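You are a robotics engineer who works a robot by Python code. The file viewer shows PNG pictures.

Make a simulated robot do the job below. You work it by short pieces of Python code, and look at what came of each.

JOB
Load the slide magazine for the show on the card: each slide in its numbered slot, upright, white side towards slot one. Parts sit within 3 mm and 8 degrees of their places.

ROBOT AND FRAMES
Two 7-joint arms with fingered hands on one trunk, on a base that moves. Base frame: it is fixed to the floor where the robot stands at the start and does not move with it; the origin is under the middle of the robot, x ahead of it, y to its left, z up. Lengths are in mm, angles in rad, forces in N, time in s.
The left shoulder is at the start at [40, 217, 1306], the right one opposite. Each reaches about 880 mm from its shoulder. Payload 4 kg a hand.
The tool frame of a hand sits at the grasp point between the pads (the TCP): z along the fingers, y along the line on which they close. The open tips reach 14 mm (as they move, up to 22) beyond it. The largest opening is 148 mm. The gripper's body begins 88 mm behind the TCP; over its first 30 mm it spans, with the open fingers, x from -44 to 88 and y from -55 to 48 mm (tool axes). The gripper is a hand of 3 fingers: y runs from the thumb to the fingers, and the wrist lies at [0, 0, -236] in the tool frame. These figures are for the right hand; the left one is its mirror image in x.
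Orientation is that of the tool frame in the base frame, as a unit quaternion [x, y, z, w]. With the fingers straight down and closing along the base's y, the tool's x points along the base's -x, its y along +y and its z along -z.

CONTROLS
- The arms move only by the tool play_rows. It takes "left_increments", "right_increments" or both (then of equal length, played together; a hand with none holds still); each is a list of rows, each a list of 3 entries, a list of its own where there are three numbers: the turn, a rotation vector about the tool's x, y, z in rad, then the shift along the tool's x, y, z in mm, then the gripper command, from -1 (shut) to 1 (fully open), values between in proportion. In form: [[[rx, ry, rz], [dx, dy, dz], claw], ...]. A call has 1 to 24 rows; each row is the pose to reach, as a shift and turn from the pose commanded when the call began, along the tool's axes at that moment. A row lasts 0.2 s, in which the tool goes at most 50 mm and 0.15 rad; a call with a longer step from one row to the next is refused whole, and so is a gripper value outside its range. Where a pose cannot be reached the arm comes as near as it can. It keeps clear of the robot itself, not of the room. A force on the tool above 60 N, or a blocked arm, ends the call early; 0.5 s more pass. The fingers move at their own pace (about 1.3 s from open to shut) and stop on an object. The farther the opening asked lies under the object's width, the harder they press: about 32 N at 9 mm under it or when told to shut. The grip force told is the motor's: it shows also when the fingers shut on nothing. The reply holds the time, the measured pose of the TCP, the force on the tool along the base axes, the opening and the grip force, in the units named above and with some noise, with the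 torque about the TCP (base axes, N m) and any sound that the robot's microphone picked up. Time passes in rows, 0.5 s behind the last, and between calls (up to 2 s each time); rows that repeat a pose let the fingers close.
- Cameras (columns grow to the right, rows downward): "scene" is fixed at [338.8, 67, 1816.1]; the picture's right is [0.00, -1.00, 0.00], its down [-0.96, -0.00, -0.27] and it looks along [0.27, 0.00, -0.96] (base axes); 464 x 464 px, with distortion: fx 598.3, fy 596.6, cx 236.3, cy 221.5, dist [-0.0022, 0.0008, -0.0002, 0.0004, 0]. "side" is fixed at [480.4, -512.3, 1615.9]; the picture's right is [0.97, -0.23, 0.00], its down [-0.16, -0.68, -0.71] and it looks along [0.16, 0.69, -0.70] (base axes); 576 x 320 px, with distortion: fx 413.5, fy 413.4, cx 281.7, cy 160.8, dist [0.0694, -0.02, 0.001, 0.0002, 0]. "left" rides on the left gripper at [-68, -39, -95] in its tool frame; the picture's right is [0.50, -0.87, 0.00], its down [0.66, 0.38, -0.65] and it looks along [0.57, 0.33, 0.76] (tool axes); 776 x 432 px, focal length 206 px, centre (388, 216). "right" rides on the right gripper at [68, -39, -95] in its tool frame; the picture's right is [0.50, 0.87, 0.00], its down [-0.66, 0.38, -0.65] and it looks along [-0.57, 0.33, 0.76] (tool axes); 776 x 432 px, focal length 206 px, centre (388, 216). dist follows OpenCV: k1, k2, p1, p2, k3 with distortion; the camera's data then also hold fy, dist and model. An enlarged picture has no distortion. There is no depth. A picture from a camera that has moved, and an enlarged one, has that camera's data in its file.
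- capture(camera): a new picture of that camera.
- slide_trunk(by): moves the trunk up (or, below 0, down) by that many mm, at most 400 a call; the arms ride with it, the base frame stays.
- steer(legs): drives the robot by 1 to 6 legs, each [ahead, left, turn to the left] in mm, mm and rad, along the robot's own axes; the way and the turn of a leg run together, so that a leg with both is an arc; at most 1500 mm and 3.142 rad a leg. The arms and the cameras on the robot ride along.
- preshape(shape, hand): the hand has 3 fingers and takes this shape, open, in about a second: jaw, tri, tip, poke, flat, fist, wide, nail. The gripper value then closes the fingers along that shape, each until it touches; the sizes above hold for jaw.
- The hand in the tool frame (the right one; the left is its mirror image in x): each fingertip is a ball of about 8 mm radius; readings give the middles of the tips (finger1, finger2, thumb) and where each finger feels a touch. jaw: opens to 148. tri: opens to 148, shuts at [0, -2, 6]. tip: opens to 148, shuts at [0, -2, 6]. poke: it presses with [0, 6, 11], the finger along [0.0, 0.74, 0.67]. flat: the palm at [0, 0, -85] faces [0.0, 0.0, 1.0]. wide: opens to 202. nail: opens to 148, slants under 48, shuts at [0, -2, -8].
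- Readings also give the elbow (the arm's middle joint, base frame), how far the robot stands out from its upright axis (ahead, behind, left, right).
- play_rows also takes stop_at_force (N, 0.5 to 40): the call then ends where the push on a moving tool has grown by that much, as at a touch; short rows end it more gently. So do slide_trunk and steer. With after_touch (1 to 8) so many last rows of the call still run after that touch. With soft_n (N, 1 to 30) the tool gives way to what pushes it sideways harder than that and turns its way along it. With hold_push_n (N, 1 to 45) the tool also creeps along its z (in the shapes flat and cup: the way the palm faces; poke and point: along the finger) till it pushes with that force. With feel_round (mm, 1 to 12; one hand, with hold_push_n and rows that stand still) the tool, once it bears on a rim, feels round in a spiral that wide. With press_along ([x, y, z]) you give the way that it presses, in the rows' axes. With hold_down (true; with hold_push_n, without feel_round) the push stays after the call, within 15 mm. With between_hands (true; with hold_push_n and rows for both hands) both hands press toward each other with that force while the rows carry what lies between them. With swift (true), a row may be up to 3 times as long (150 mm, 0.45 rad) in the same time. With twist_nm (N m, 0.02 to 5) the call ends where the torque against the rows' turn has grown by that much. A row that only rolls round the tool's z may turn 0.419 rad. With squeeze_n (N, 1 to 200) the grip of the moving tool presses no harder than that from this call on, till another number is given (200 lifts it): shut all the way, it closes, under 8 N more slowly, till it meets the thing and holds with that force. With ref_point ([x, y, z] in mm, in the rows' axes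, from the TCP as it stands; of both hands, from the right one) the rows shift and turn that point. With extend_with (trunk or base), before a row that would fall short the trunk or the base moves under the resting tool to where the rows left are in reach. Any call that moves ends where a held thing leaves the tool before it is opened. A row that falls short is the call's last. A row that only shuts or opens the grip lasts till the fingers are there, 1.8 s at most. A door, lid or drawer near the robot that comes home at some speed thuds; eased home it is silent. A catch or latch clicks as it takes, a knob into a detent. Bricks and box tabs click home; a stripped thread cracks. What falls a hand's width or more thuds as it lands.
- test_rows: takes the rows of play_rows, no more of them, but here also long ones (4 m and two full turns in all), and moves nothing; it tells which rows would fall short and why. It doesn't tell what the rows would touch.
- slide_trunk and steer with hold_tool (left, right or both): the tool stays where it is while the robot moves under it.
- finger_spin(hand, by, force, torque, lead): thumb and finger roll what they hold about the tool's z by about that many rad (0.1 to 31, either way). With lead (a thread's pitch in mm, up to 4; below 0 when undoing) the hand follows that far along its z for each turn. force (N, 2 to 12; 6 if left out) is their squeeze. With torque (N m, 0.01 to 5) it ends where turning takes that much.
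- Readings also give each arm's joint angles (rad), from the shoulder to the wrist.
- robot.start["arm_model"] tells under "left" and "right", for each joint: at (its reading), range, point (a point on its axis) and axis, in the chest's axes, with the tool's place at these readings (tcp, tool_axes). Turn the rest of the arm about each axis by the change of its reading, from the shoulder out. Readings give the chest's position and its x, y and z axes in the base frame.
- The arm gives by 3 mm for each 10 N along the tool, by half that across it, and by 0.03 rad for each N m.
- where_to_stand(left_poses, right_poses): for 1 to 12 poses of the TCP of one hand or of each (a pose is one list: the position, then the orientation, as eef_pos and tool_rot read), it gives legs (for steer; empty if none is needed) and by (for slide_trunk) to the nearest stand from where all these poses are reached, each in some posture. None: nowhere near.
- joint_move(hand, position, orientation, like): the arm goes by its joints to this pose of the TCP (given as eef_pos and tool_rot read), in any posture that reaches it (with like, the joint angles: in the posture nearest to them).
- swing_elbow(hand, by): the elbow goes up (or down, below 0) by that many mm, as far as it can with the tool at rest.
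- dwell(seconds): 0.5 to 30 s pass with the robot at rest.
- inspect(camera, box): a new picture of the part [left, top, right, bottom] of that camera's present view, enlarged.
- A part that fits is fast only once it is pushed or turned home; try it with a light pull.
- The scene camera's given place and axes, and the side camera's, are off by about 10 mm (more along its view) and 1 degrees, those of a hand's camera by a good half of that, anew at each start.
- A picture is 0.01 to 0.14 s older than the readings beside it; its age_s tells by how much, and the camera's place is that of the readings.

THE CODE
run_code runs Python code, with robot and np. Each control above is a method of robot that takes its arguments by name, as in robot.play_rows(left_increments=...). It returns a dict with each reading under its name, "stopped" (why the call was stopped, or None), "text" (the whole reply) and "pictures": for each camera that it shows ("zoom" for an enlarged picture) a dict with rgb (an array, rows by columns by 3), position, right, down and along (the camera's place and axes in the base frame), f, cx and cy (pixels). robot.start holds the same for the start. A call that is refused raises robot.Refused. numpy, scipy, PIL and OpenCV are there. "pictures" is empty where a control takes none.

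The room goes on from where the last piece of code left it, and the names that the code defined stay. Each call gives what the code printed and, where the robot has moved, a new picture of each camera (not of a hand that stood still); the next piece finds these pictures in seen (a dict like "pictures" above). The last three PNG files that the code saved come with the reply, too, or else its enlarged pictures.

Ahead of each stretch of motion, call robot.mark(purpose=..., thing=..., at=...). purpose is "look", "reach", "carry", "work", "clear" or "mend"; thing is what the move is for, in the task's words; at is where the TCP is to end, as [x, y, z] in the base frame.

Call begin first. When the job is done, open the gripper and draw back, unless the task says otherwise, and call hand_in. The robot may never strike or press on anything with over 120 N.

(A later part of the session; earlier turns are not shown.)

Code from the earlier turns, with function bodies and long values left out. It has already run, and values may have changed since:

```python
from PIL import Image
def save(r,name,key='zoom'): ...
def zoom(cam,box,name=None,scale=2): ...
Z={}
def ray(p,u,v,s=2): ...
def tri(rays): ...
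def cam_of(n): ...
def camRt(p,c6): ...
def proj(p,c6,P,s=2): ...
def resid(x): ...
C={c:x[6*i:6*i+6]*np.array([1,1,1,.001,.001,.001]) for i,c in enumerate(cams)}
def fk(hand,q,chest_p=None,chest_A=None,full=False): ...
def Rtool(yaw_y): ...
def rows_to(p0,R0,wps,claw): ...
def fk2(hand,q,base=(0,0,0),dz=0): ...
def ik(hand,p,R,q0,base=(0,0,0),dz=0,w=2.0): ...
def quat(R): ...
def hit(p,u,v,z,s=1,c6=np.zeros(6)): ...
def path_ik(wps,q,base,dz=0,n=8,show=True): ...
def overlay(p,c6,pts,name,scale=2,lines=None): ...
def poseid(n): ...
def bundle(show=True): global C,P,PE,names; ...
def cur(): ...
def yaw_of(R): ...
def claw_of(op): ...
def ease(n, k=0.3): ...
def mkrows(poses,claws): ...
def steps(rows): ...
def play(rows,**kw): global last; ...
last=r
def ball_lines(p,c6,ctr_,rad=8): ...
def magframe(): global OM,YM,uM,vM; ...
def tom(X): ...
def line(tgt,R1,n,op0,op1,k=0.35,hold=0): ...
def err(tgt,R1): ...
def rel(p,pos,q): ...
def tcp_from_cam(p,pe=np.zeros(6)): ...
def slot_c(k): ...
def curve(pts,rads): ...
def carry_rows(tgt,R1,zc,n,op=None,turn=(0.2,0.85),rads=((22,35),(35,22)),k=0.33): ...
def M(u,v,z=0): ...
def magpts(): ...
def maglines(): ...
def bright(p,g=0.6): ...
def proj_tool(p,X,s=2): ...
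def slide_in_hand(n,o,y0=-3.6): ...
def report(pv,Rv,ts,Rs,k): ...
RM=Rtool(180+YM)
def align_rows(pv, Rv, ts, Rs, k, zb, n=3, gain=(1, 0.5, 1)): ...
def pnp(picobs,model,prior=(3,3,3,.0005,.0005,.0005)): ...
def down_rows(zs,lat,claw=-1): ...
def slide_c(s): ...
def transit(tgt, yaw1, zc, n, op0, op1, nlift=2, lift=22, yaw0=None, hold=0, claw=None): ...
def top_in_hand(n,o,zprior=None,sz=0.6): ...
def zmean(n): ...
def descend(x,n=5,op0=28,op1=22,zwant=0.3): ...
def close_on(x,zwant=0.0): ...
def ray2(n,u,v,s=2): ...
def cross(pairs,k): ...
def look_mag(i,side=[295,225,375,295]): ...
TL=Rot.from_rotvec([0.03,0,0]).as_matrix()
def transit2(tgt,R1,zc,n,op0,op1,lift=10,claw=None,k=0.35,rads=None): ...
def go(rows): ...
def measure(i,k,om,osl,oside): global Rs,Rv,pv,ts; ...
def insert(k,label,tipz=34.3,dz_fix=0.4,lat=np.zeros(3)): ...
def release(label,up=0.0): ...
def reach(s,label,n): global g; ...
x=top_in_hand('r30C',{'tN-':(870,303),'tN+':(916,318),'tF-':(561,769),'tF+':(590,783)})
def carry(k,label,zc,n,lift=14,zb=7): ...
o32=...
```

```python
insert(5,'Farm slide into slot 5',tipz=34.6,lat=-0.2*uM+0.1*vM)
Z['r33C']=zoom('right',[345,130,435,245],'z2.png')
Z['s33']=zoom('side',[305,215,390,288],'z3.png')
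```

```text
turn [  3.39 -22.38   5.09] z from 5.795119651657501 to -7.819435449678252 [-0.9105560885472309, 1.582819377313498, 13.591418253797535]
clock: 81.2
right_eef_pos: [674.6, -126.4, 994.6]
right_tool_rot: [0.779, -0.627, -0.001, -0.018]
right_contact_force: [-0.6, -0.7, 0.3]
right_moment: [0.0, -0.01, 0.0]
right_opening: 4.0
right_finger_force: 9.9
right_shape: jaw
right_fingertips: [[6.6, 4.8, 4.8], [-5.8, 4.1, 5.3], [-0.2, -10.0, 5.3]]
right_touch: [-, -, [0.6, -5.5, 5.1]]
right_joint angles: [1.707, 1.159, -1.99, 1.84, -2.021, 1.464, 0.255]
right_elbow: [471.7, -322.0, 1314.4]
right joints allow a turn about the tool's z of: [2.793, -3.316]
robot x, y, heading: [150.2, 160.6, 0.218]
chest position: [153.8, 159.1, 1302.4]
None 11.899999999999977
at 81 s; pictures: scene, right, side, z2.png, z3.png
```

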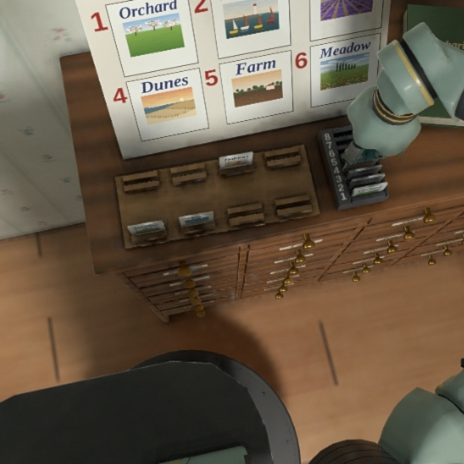

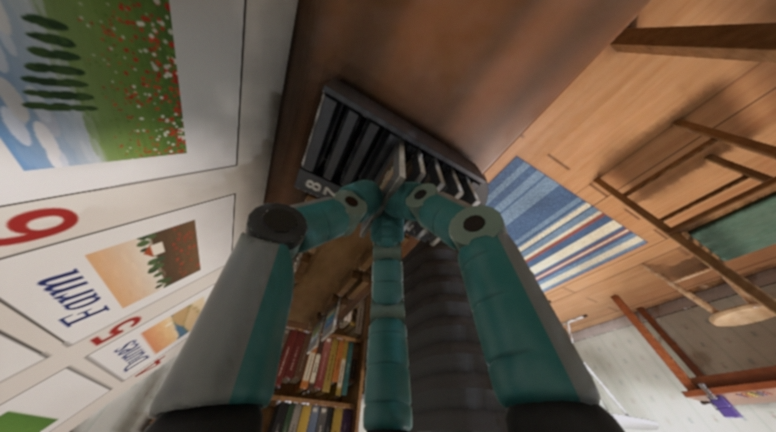

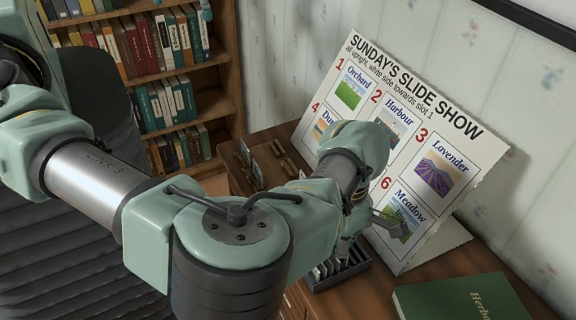

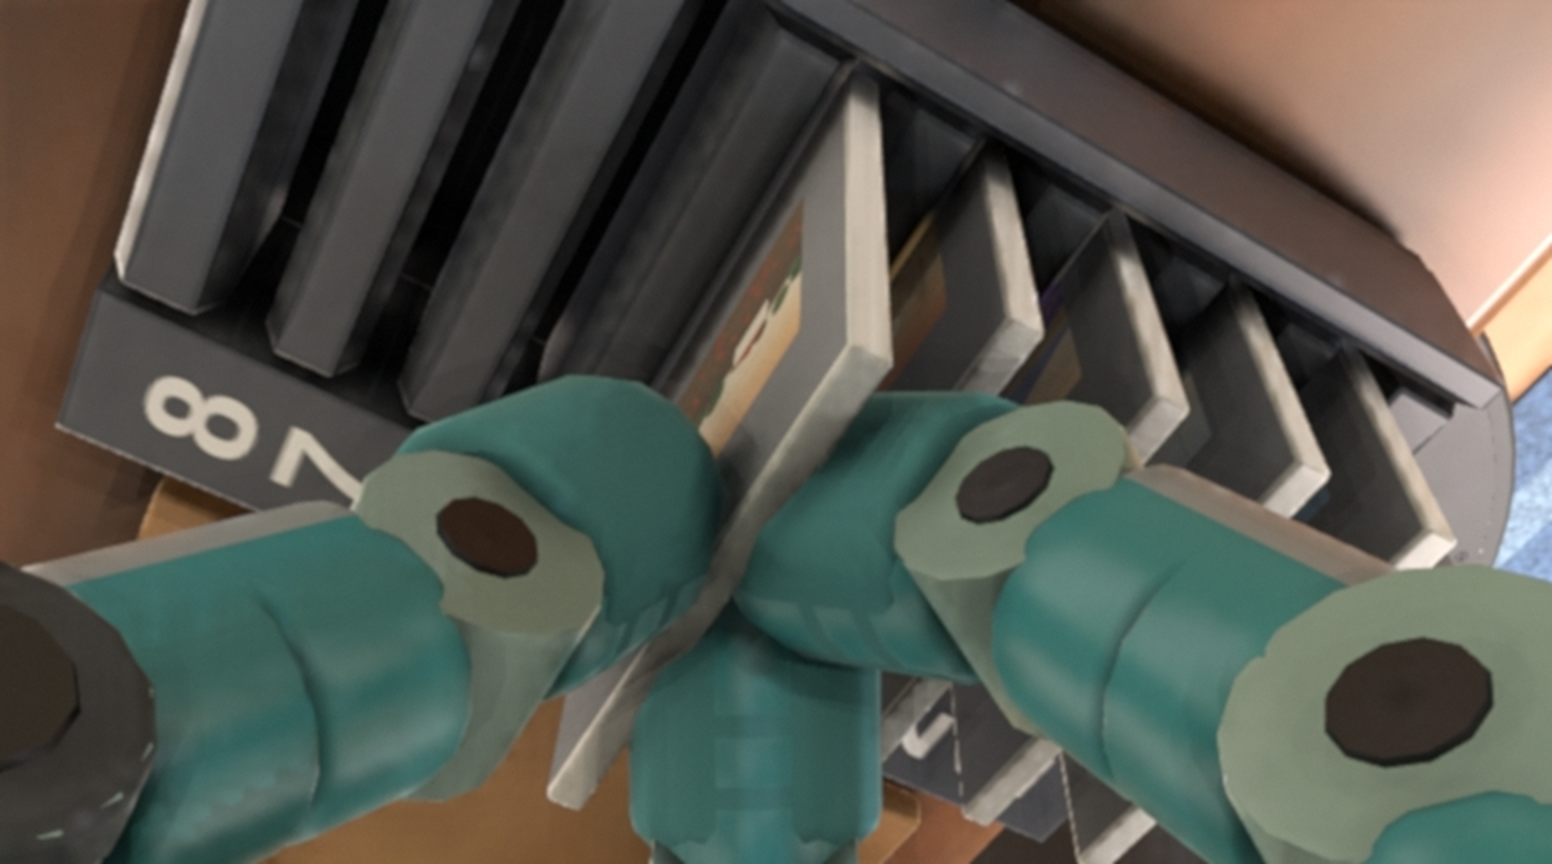

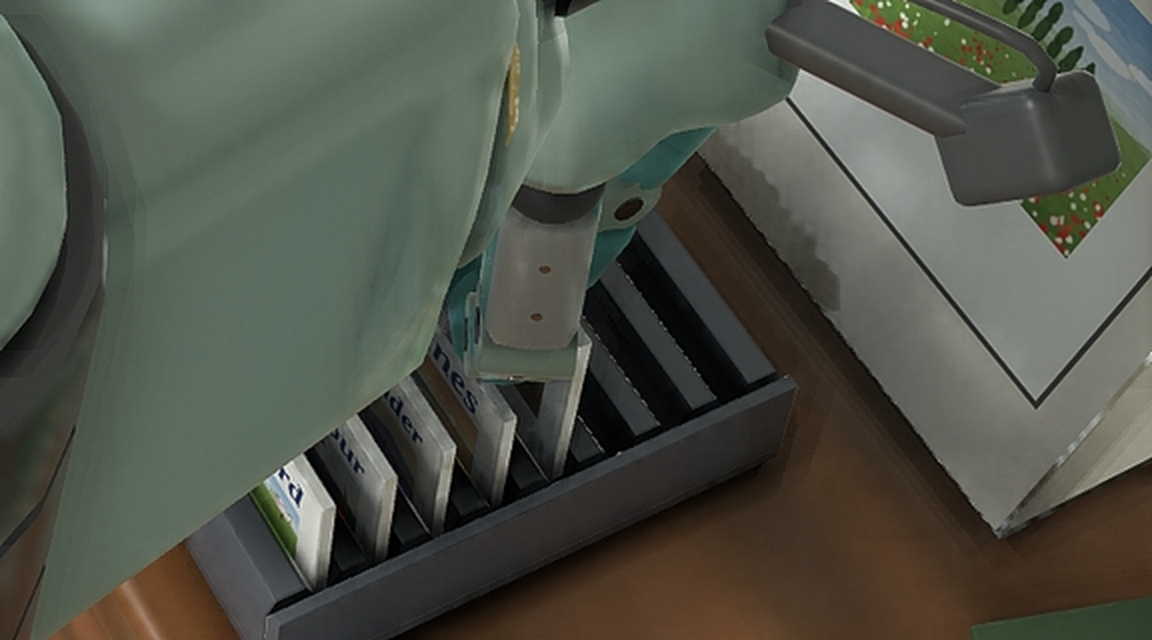

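```python
p0,R0=cur();d=(R0.T@np.array([0,0,-2.4])).tolist()
play([[[0,0,0],d,-1],[[0,0,0],d,-1],[[0,0,0],d,claw_of(11)]])
Z['r34C']=zoom('right',[345,130,435,245],'z2.png')
Z['s34']=zoom('side',[305,215,390,288],'z3.png')
```

```text
clock: 82.9
right_eef_pos: [674.2, -127.1, 991.4]
right_tool_rot: [0.779, -0.627, -0.001, -0.018]
right_contact_force: [0.3, -0.6, -0.7]
right_mean force: [-0.15, -0.02, 0.07]
right_moment: [0.0, -0.05, 0.01]
right_opening: 11.1
right_finger_force: 0.0
right_shape: jaw
right_fingertips: [[10.9, 5.7, 5.8], [-10.3, 6.6, 5.8], [-0.2, -13.3, 5.8]]
right_joint angles: [1.702, 1.159, -1.99, 1.836, -2.021, 1.459, 0.257]
right_elbow: [473.2, -323.6, 1310.7]
right joints allow a turn about the tool's z of: [2.793, -3.316]
robot x, y, heading: [150.2, 160.6, 0.218]
chest position: [153.8, 159.1, 1302.4]
at 83 s; pictures: scene, right, side, z2.png, z3.png
```

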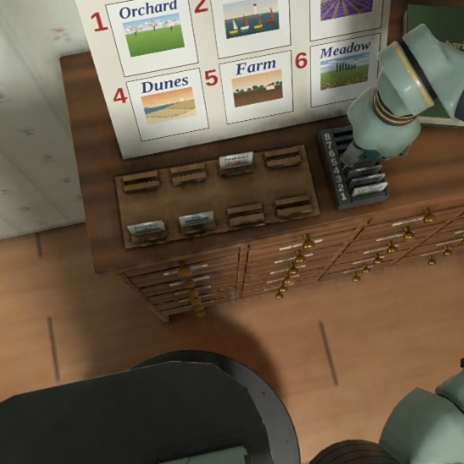

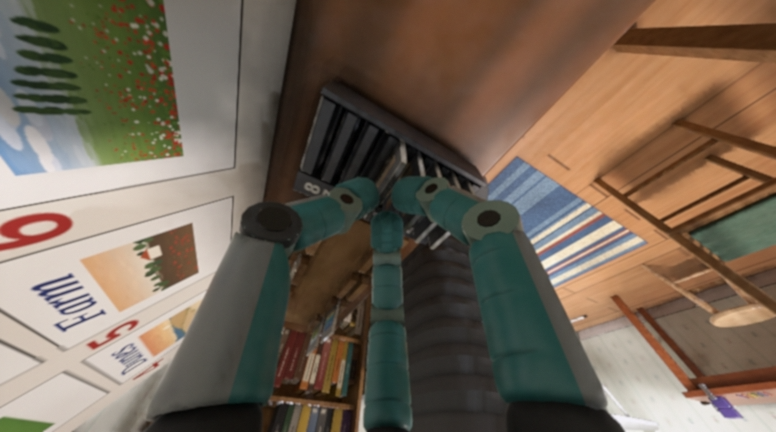

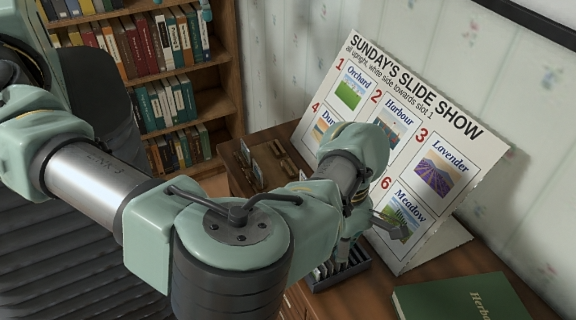

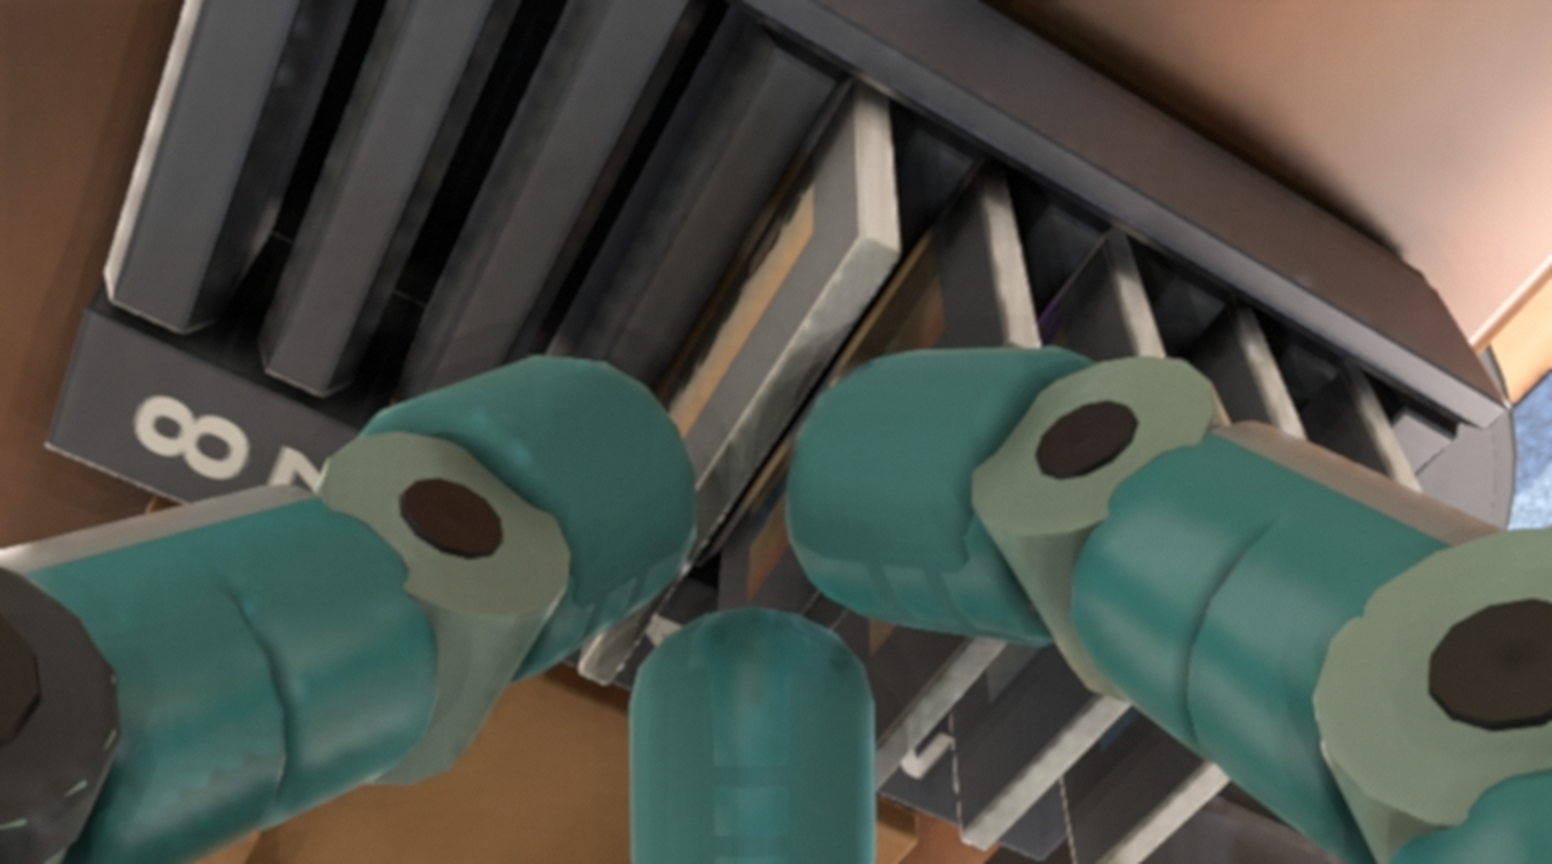

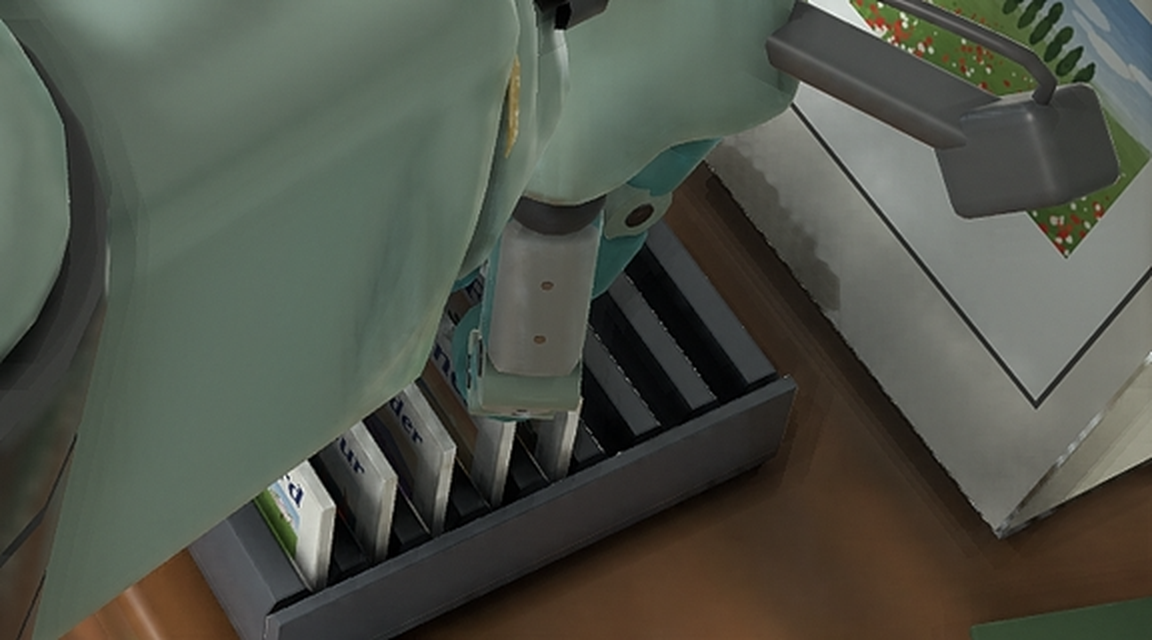

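```python
reach('meadow','Meadow slide',15)
Z['r35C']=zoom('right',[335,110,445,250],'z1.png')
Z['s35']=zoom('side',[282,222,392,296],'z3.png')
```

```text
(0.006, np.float64(36.0))
clock: 87.1
right_eef_pos: [555.7, 186.8, 998.6]
right_tool_rot: [0.774, -0.633, 0.002, -0.001]
right_contact_force: [-0.4, -0.6, 0.5]
right_moment: [-0.02, 0.01, 0.01]
right_opening: 26.4
right_finger_force: 0.1
right_shape: jaw
right_fingertips: [[17.7, 10.6, 6.6], [-18.1, 10.1, 5.1], [-0.4, -20.3, 6.1]]
right_joint angles: [1.573, 0.407, -1.819, 2.042, -2.176, 1.618, 1.192]
right_elbow: [598.3, -82.8, 1304.1]
right joints allow a turn about the tool's z of: [2.443, -4.363]
robot x, y, heading: [150.2, 160.6, 0.218]
chest position: [154.9, 161.4, 1306.9]
err u,v,z [-0.14 -1.32 -1.75] rot(base) mrad [-1.  -4.4  3.4]
at 87 s; pictures: scene, right, side, z1.png, z3.png
```

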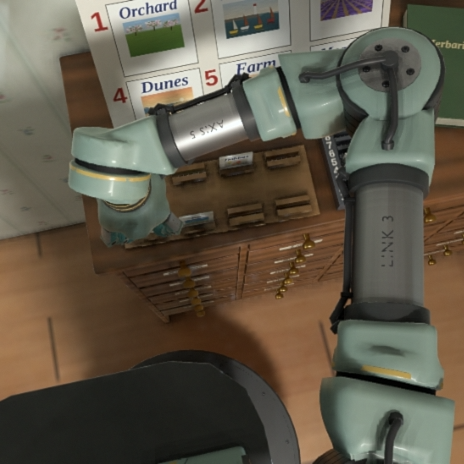

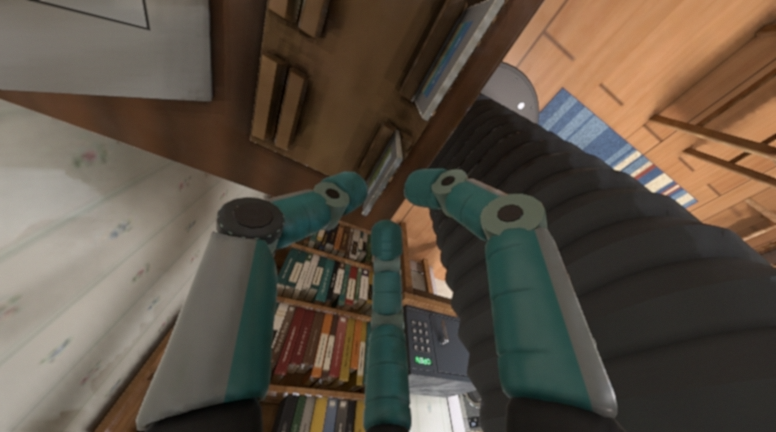

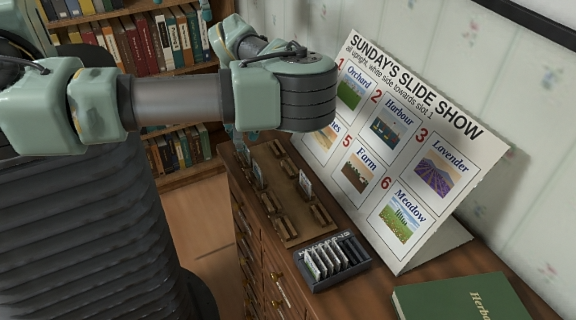

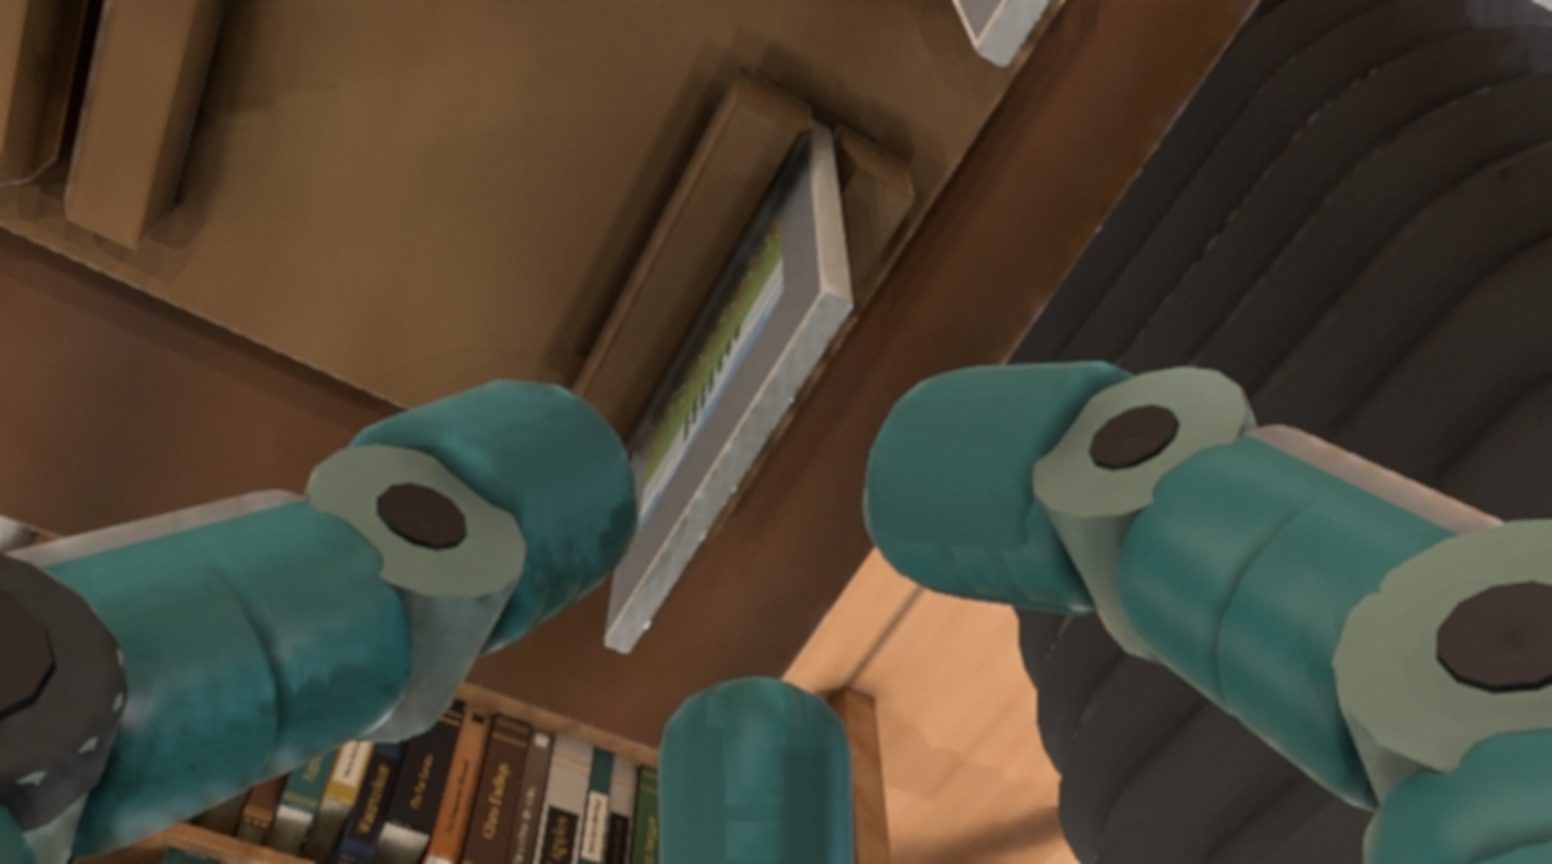

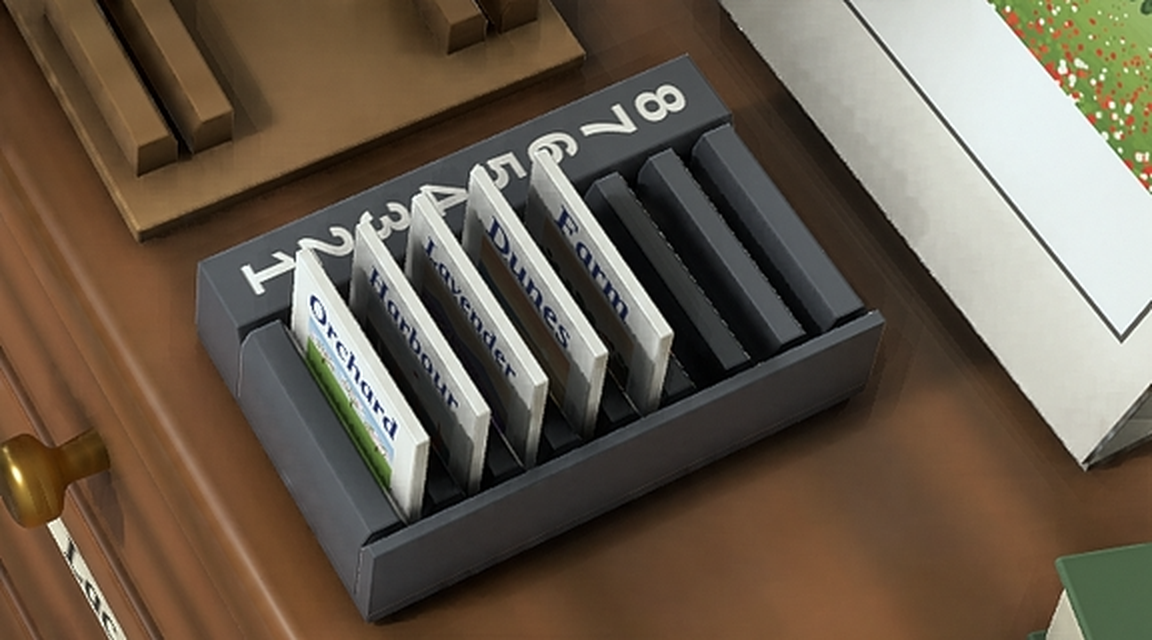

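```python
x=top_in_hand('r35C',{'tN-':(821,291),'tN+':(853,304),'tF-':(604,644),'tF+':(627,655)})
play(descend(x,op0=26,op1=22,zwant=0.5))
Z['r36C']=zoom('right',[345,130,435,245],'z1.png')
```

```text
top in hand [-1.77 -4.12 21.44 -1.52] res [ 1.6 -1.2 -1.6  1.2 -0.9  0.5  0.9 -0.4]
clock: 88.5
right_eef_pos: [554.7, 190.1, 977.8]
right_tool_rot: [0.774, -0.633, 0.003, -0.001]
right_contact_force: [-0.3, -0.1, -0.8]
right_moment: [-0.02, 0.04, -0.03]
right_opening: 21.3
right_finger_force: 0.1
right_shape: jaw
right_fingertips: [[16.0, 10.0, 6.1], [-16.4, 9.3, 6.4], [-0.2, -18.7, 6.0]]
right_joint angles: [1.541, 0.391, -1.852, 2.021, -2.203, 1.58, 1.211]
right_elbow: [598.4, -77.3, 1289.3]
right joints allow a turn about the tool's z of: [2.269, -4.363]
robot x, y, heading: [150.2, 160.6, 0.218]
chest position: [154.9, 161.6, 1307.1]
at 89 s; pictures: scene, right, side, z1.png
```

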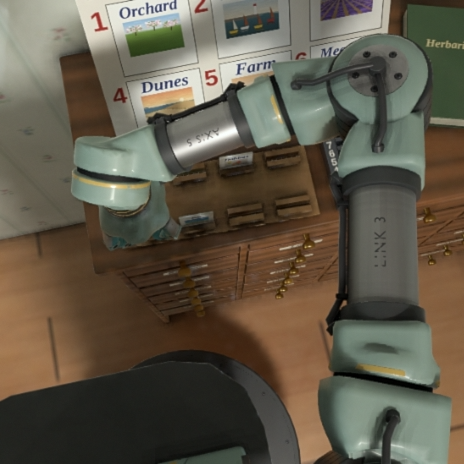

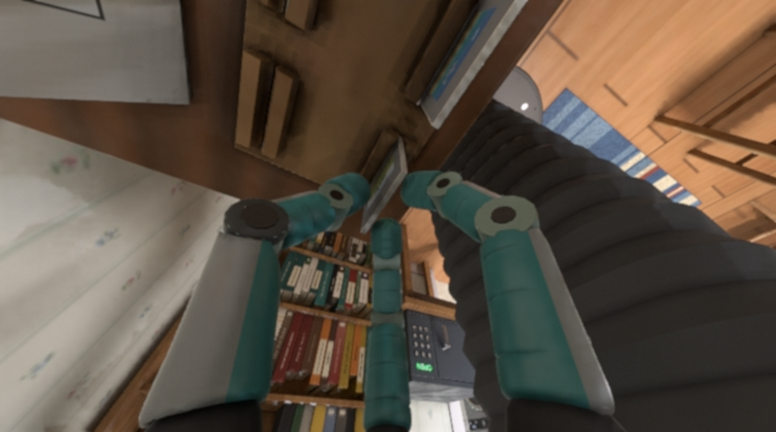

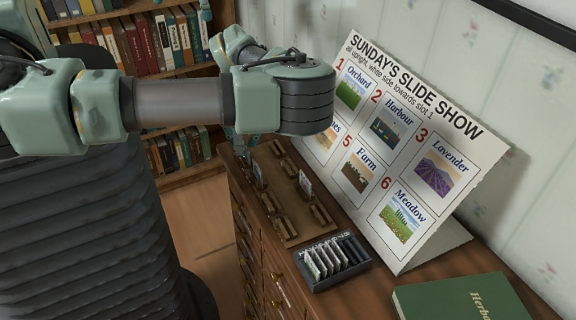

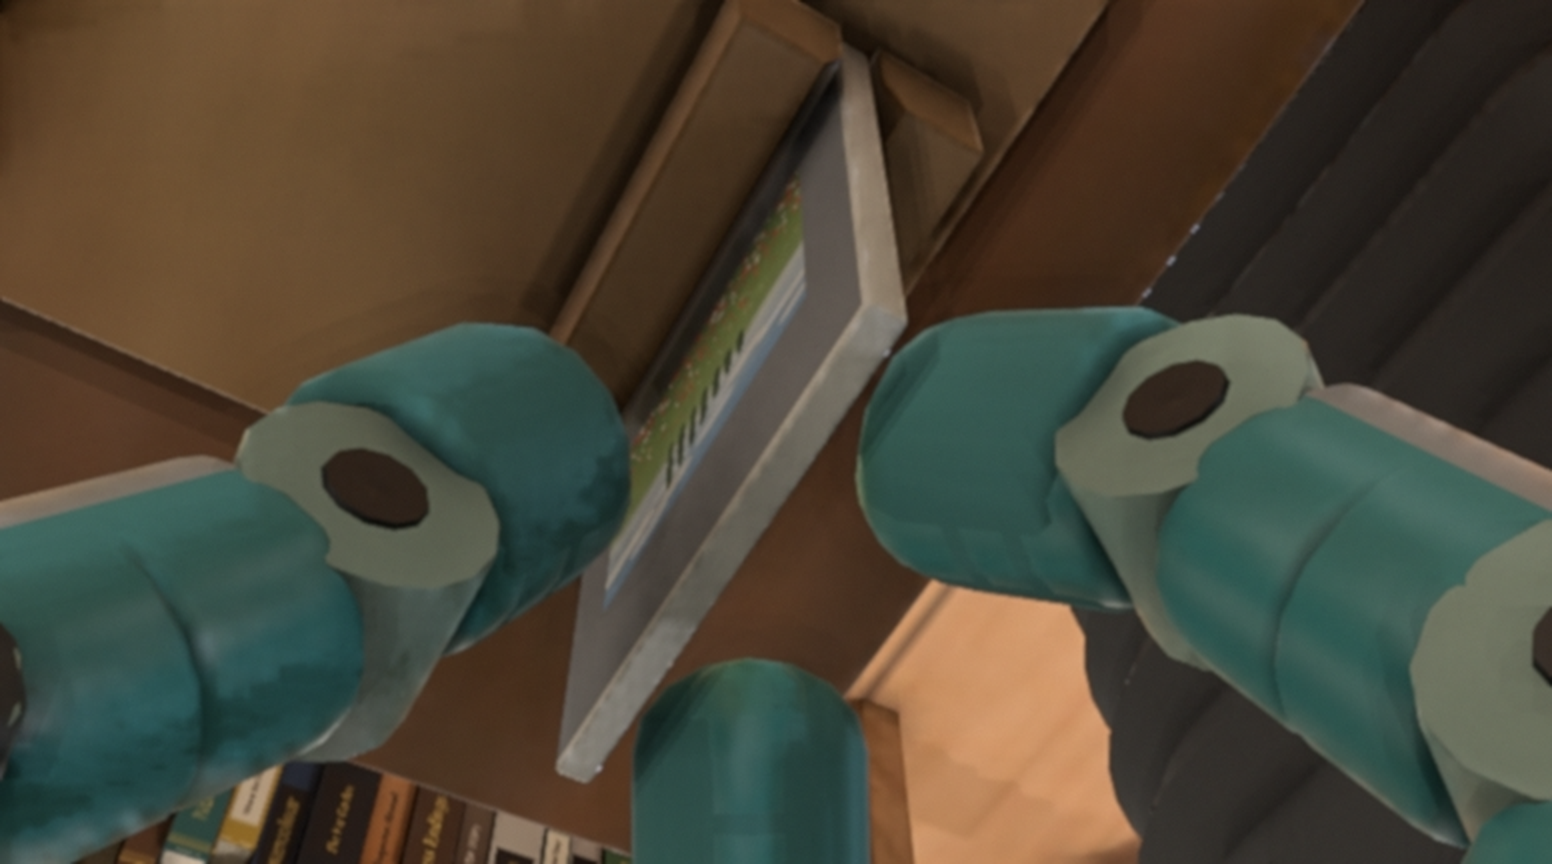

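```python
x=top_in_hand('r36C',{'tN-':(862,305),'tN+':(907,321),'tF-':(557,769),'tF+':(587,783)})
close_on(x,zwant=0.0)
Z['r37C']=zoom('right',[345,130,435,245],'z1.png')
R1=RM@TL
hov=slot_c(6)+[0,0,7]-R1@np.array([0,-1.7,49.2])+0.7*uM+1.0*vM
rows,poses=transit2(hov,R1,1045,20,0,0,lift=20,claw=-1,rads=((1045-cur()[0][2]-20,24),(26,30)))
print(np.array([tom(p+R@np.array([0,-1.7,49.2])) for p,R in poses]),steps(rows))
```

```text
top in hand [ 0.87 -4.29  0.79 -1.07] res [ 2.2 -2.5 -2.3  2.5 -2.   0.6  2.2 -0.5]
shift [1.0688557981893614, -0.7944130859665748, 0.7876980396402881]
clock: 90.1
right_eef_pos: [555.1, 187.5, 979.2]
right_tool_rot: [0.774, -0.633, 0.003, -0.001]
right_contact_force: [0.6, -0.3, -0.4]
right_moment: [0.02, 0.02, 0.02]
right_opening: 3.0
right_finger_force: 10.3
right_shape: jaw
right_fingertips: [[7.5, 5.0, 5.4], [-5.8, 4.8, 4.9], [-0.3, -10.4, 5.9]]
right_touch: [[2.7, 1.6, 5.0], [-3.3, 0.9, 4.9], [0.4, -3.6, 5.8]]
right_joint angles: [1.541, 0.394, -1.852, 2.019, -2.203, 1.578, 1.208]
right_elbow: [597.3, -76.8, 1293.7]
right joints allow a turn about the tool's z of: [2.269, -4.363]
robot x, y, heading: [150.2, 160.6, 0.218]
chest position: [155.0, 161.5, 1307.1]
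[[ 20.99 305.29 -18.51]
 [ 20.99 305.29 -10.62]
 [ 20.99 305.25   1.54]
 [ 21.26 303.81  17.88]
 [ 22.64 296.34  36.87]
 [ 26.83 273.82  43.66]
 [ 32.28 245.11  43.67]
 [ 38.13 214.31  43.67]
 [ 43.99 183.5   43.68]
 [ 49.84 152.7   43.69]
 [ 55.69 121.9   43.7 ]
 [ 61.54  91.09  43.7 ]
 [ 67.4   60.29  43.71]
 [ 72.85  31.58  43.72]
 [ 77.5    7.06  43.73]
 [ 81.22 -13.02  41.64]
 [ 83.28 -24.12  30.32]
 [ 83.77 -26.75  18.51]
 [ 83.8  -26.93  10.63]
 [ 83.8  -26.93   7.  ]] (0.004, np.float64(31.4))
at 90 s; pictures: scene, right, side, z1.png
```

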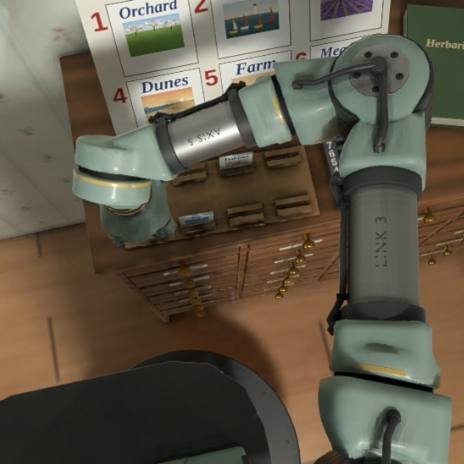

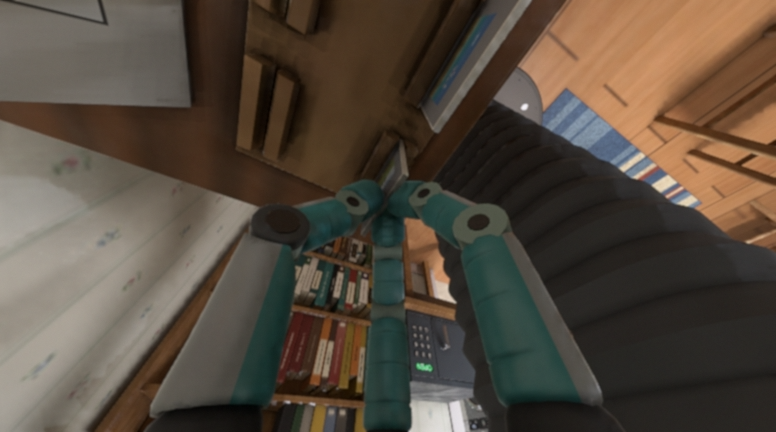

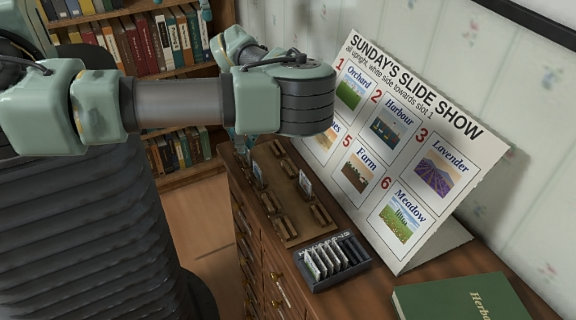

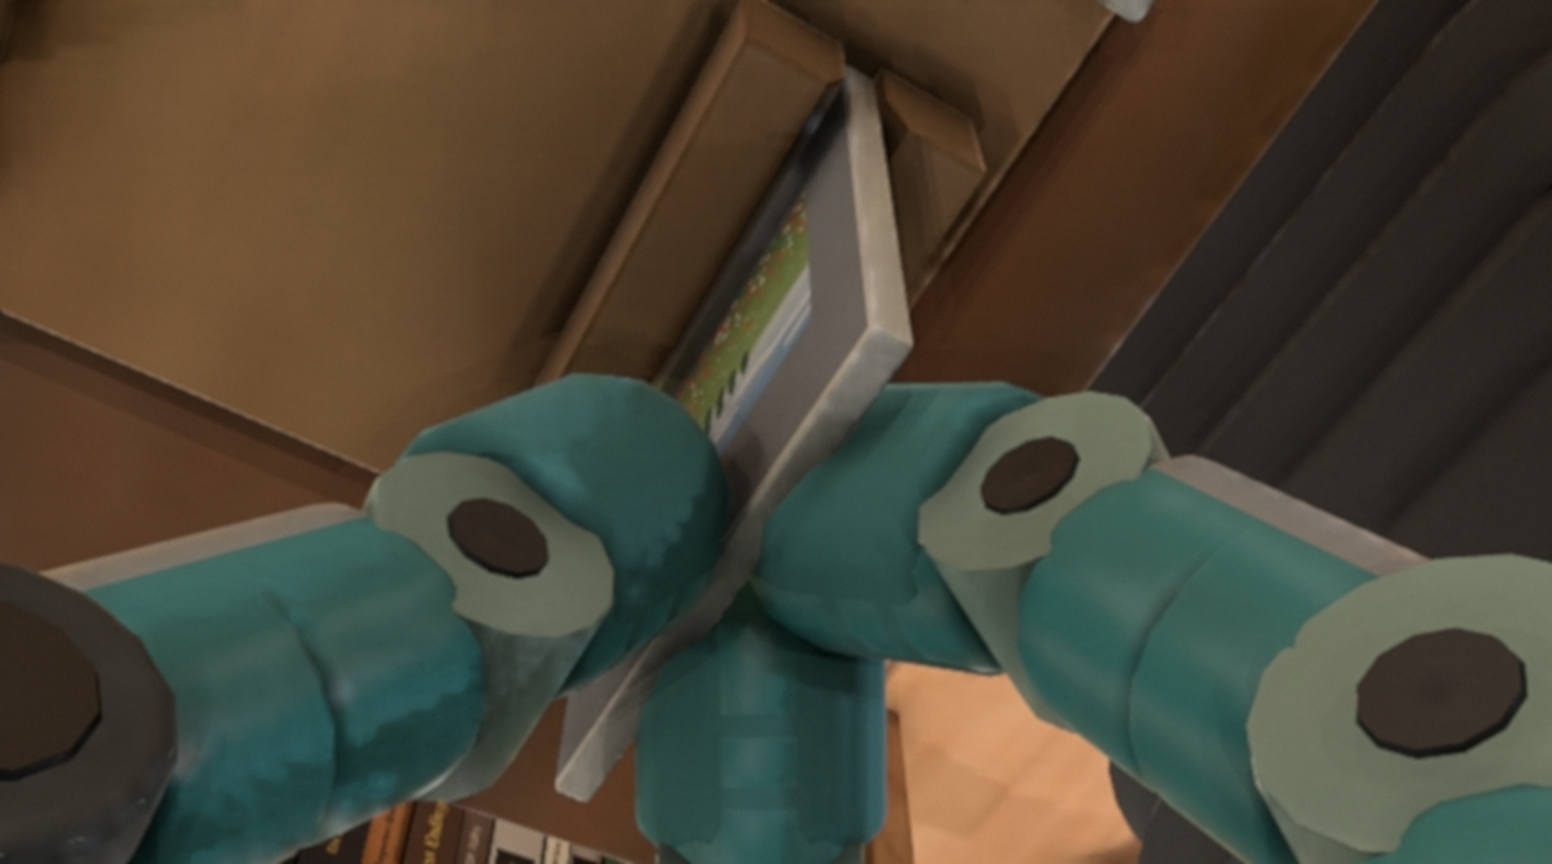

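```python
robot.mark(purpose='carry',thing='Meadow slide to slot 6',at=(hov-[0,0,16]).tolist())
go(rows);err(hov,R1)
Z['r38B']=zoom('right',[260,50,490,230])
Image.fromarray(bright(Z['r38B'])['rgb']).resize((1552,864),Image.LANCZOS).save('z1.png')
Z['r38C']=zoom('right',[345,130,435,245],'z2.png')
Z['s38']=zoom('side',[310,215,395,288],'z3.png')
print({k:np.round(proj(Z['r38B'],C['right'],X)[0][0]).tolist() for k,X in magpts().items() if k[0] in 'sw678'})
```

```text
(0.004, np.float64(31.4))
clock: 95.4
right_eef_pos: [687.1, -122.6, 1005.9]
right_tool_rot: [0.779, -0.627, 0.007, -0.011]
right_contact_force: [-0.2, 0.6, 0.3]
right_moment: [-0.01, -0.02, 0.02]
right_opening: 3.3
right_finger_force: 10.1
right_shape: jaw
right_fingertips: [[6.4, 5.7, 5.7], [-5.9, 3.8, 5.2], [-0.3, -10.4, 5.9]]
right_touch: [-, [-3.3, 1.3, 5.3], [0.6, -4.8, 5.5]]
right_joint angles: [1.724, 1.119, -1.986, 1.796, -2.018, 1.499, 0.236]
right_elbow: [485.2, -312.5, 1321.1]
right joints allow a turn about the tool's z of: [2.793, -3.316]
robot x, y, heading: [150.2, 160.6, 0.218]
chest position: [155.7, 160.7, 1304.5]
err u,v,z [ 0.19  1.11 -2.37] rot(base) mrad [ 1.9  4.6 -2.6]
{'6LF': [740.0, 651.0], '6LB': [711.0, 638.0], '6RF': [896.0, 382.0], '6RB': [862.0, 362.0], '7LF': [665.0, 616.0], '7LB': [634.0, 602.0], '7RF': [810.0, 331.0], '7RB': [774.0, 309.0], '8LF': [587.0, 579.0], '8LB': [548.0, 561.0], '8RF': [718.0, 276.0], '8RB': [673.0, 249.0], 'sFL': [1071.0, 898.0], 'sBL': [499.0, 647.0], 'sBR': [531.0, 564.0], 'sFR': [1127.0, 843.0], 'wFO': [1356.0, 620.0], 'wBO': [672.0, 203.0], 'wFI': [1343.0, 633.0], 'wBI': [663.0, 225.0]}
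at 95 s; pictures: scene, right, side, z1.png, z2.png, z3.png
```

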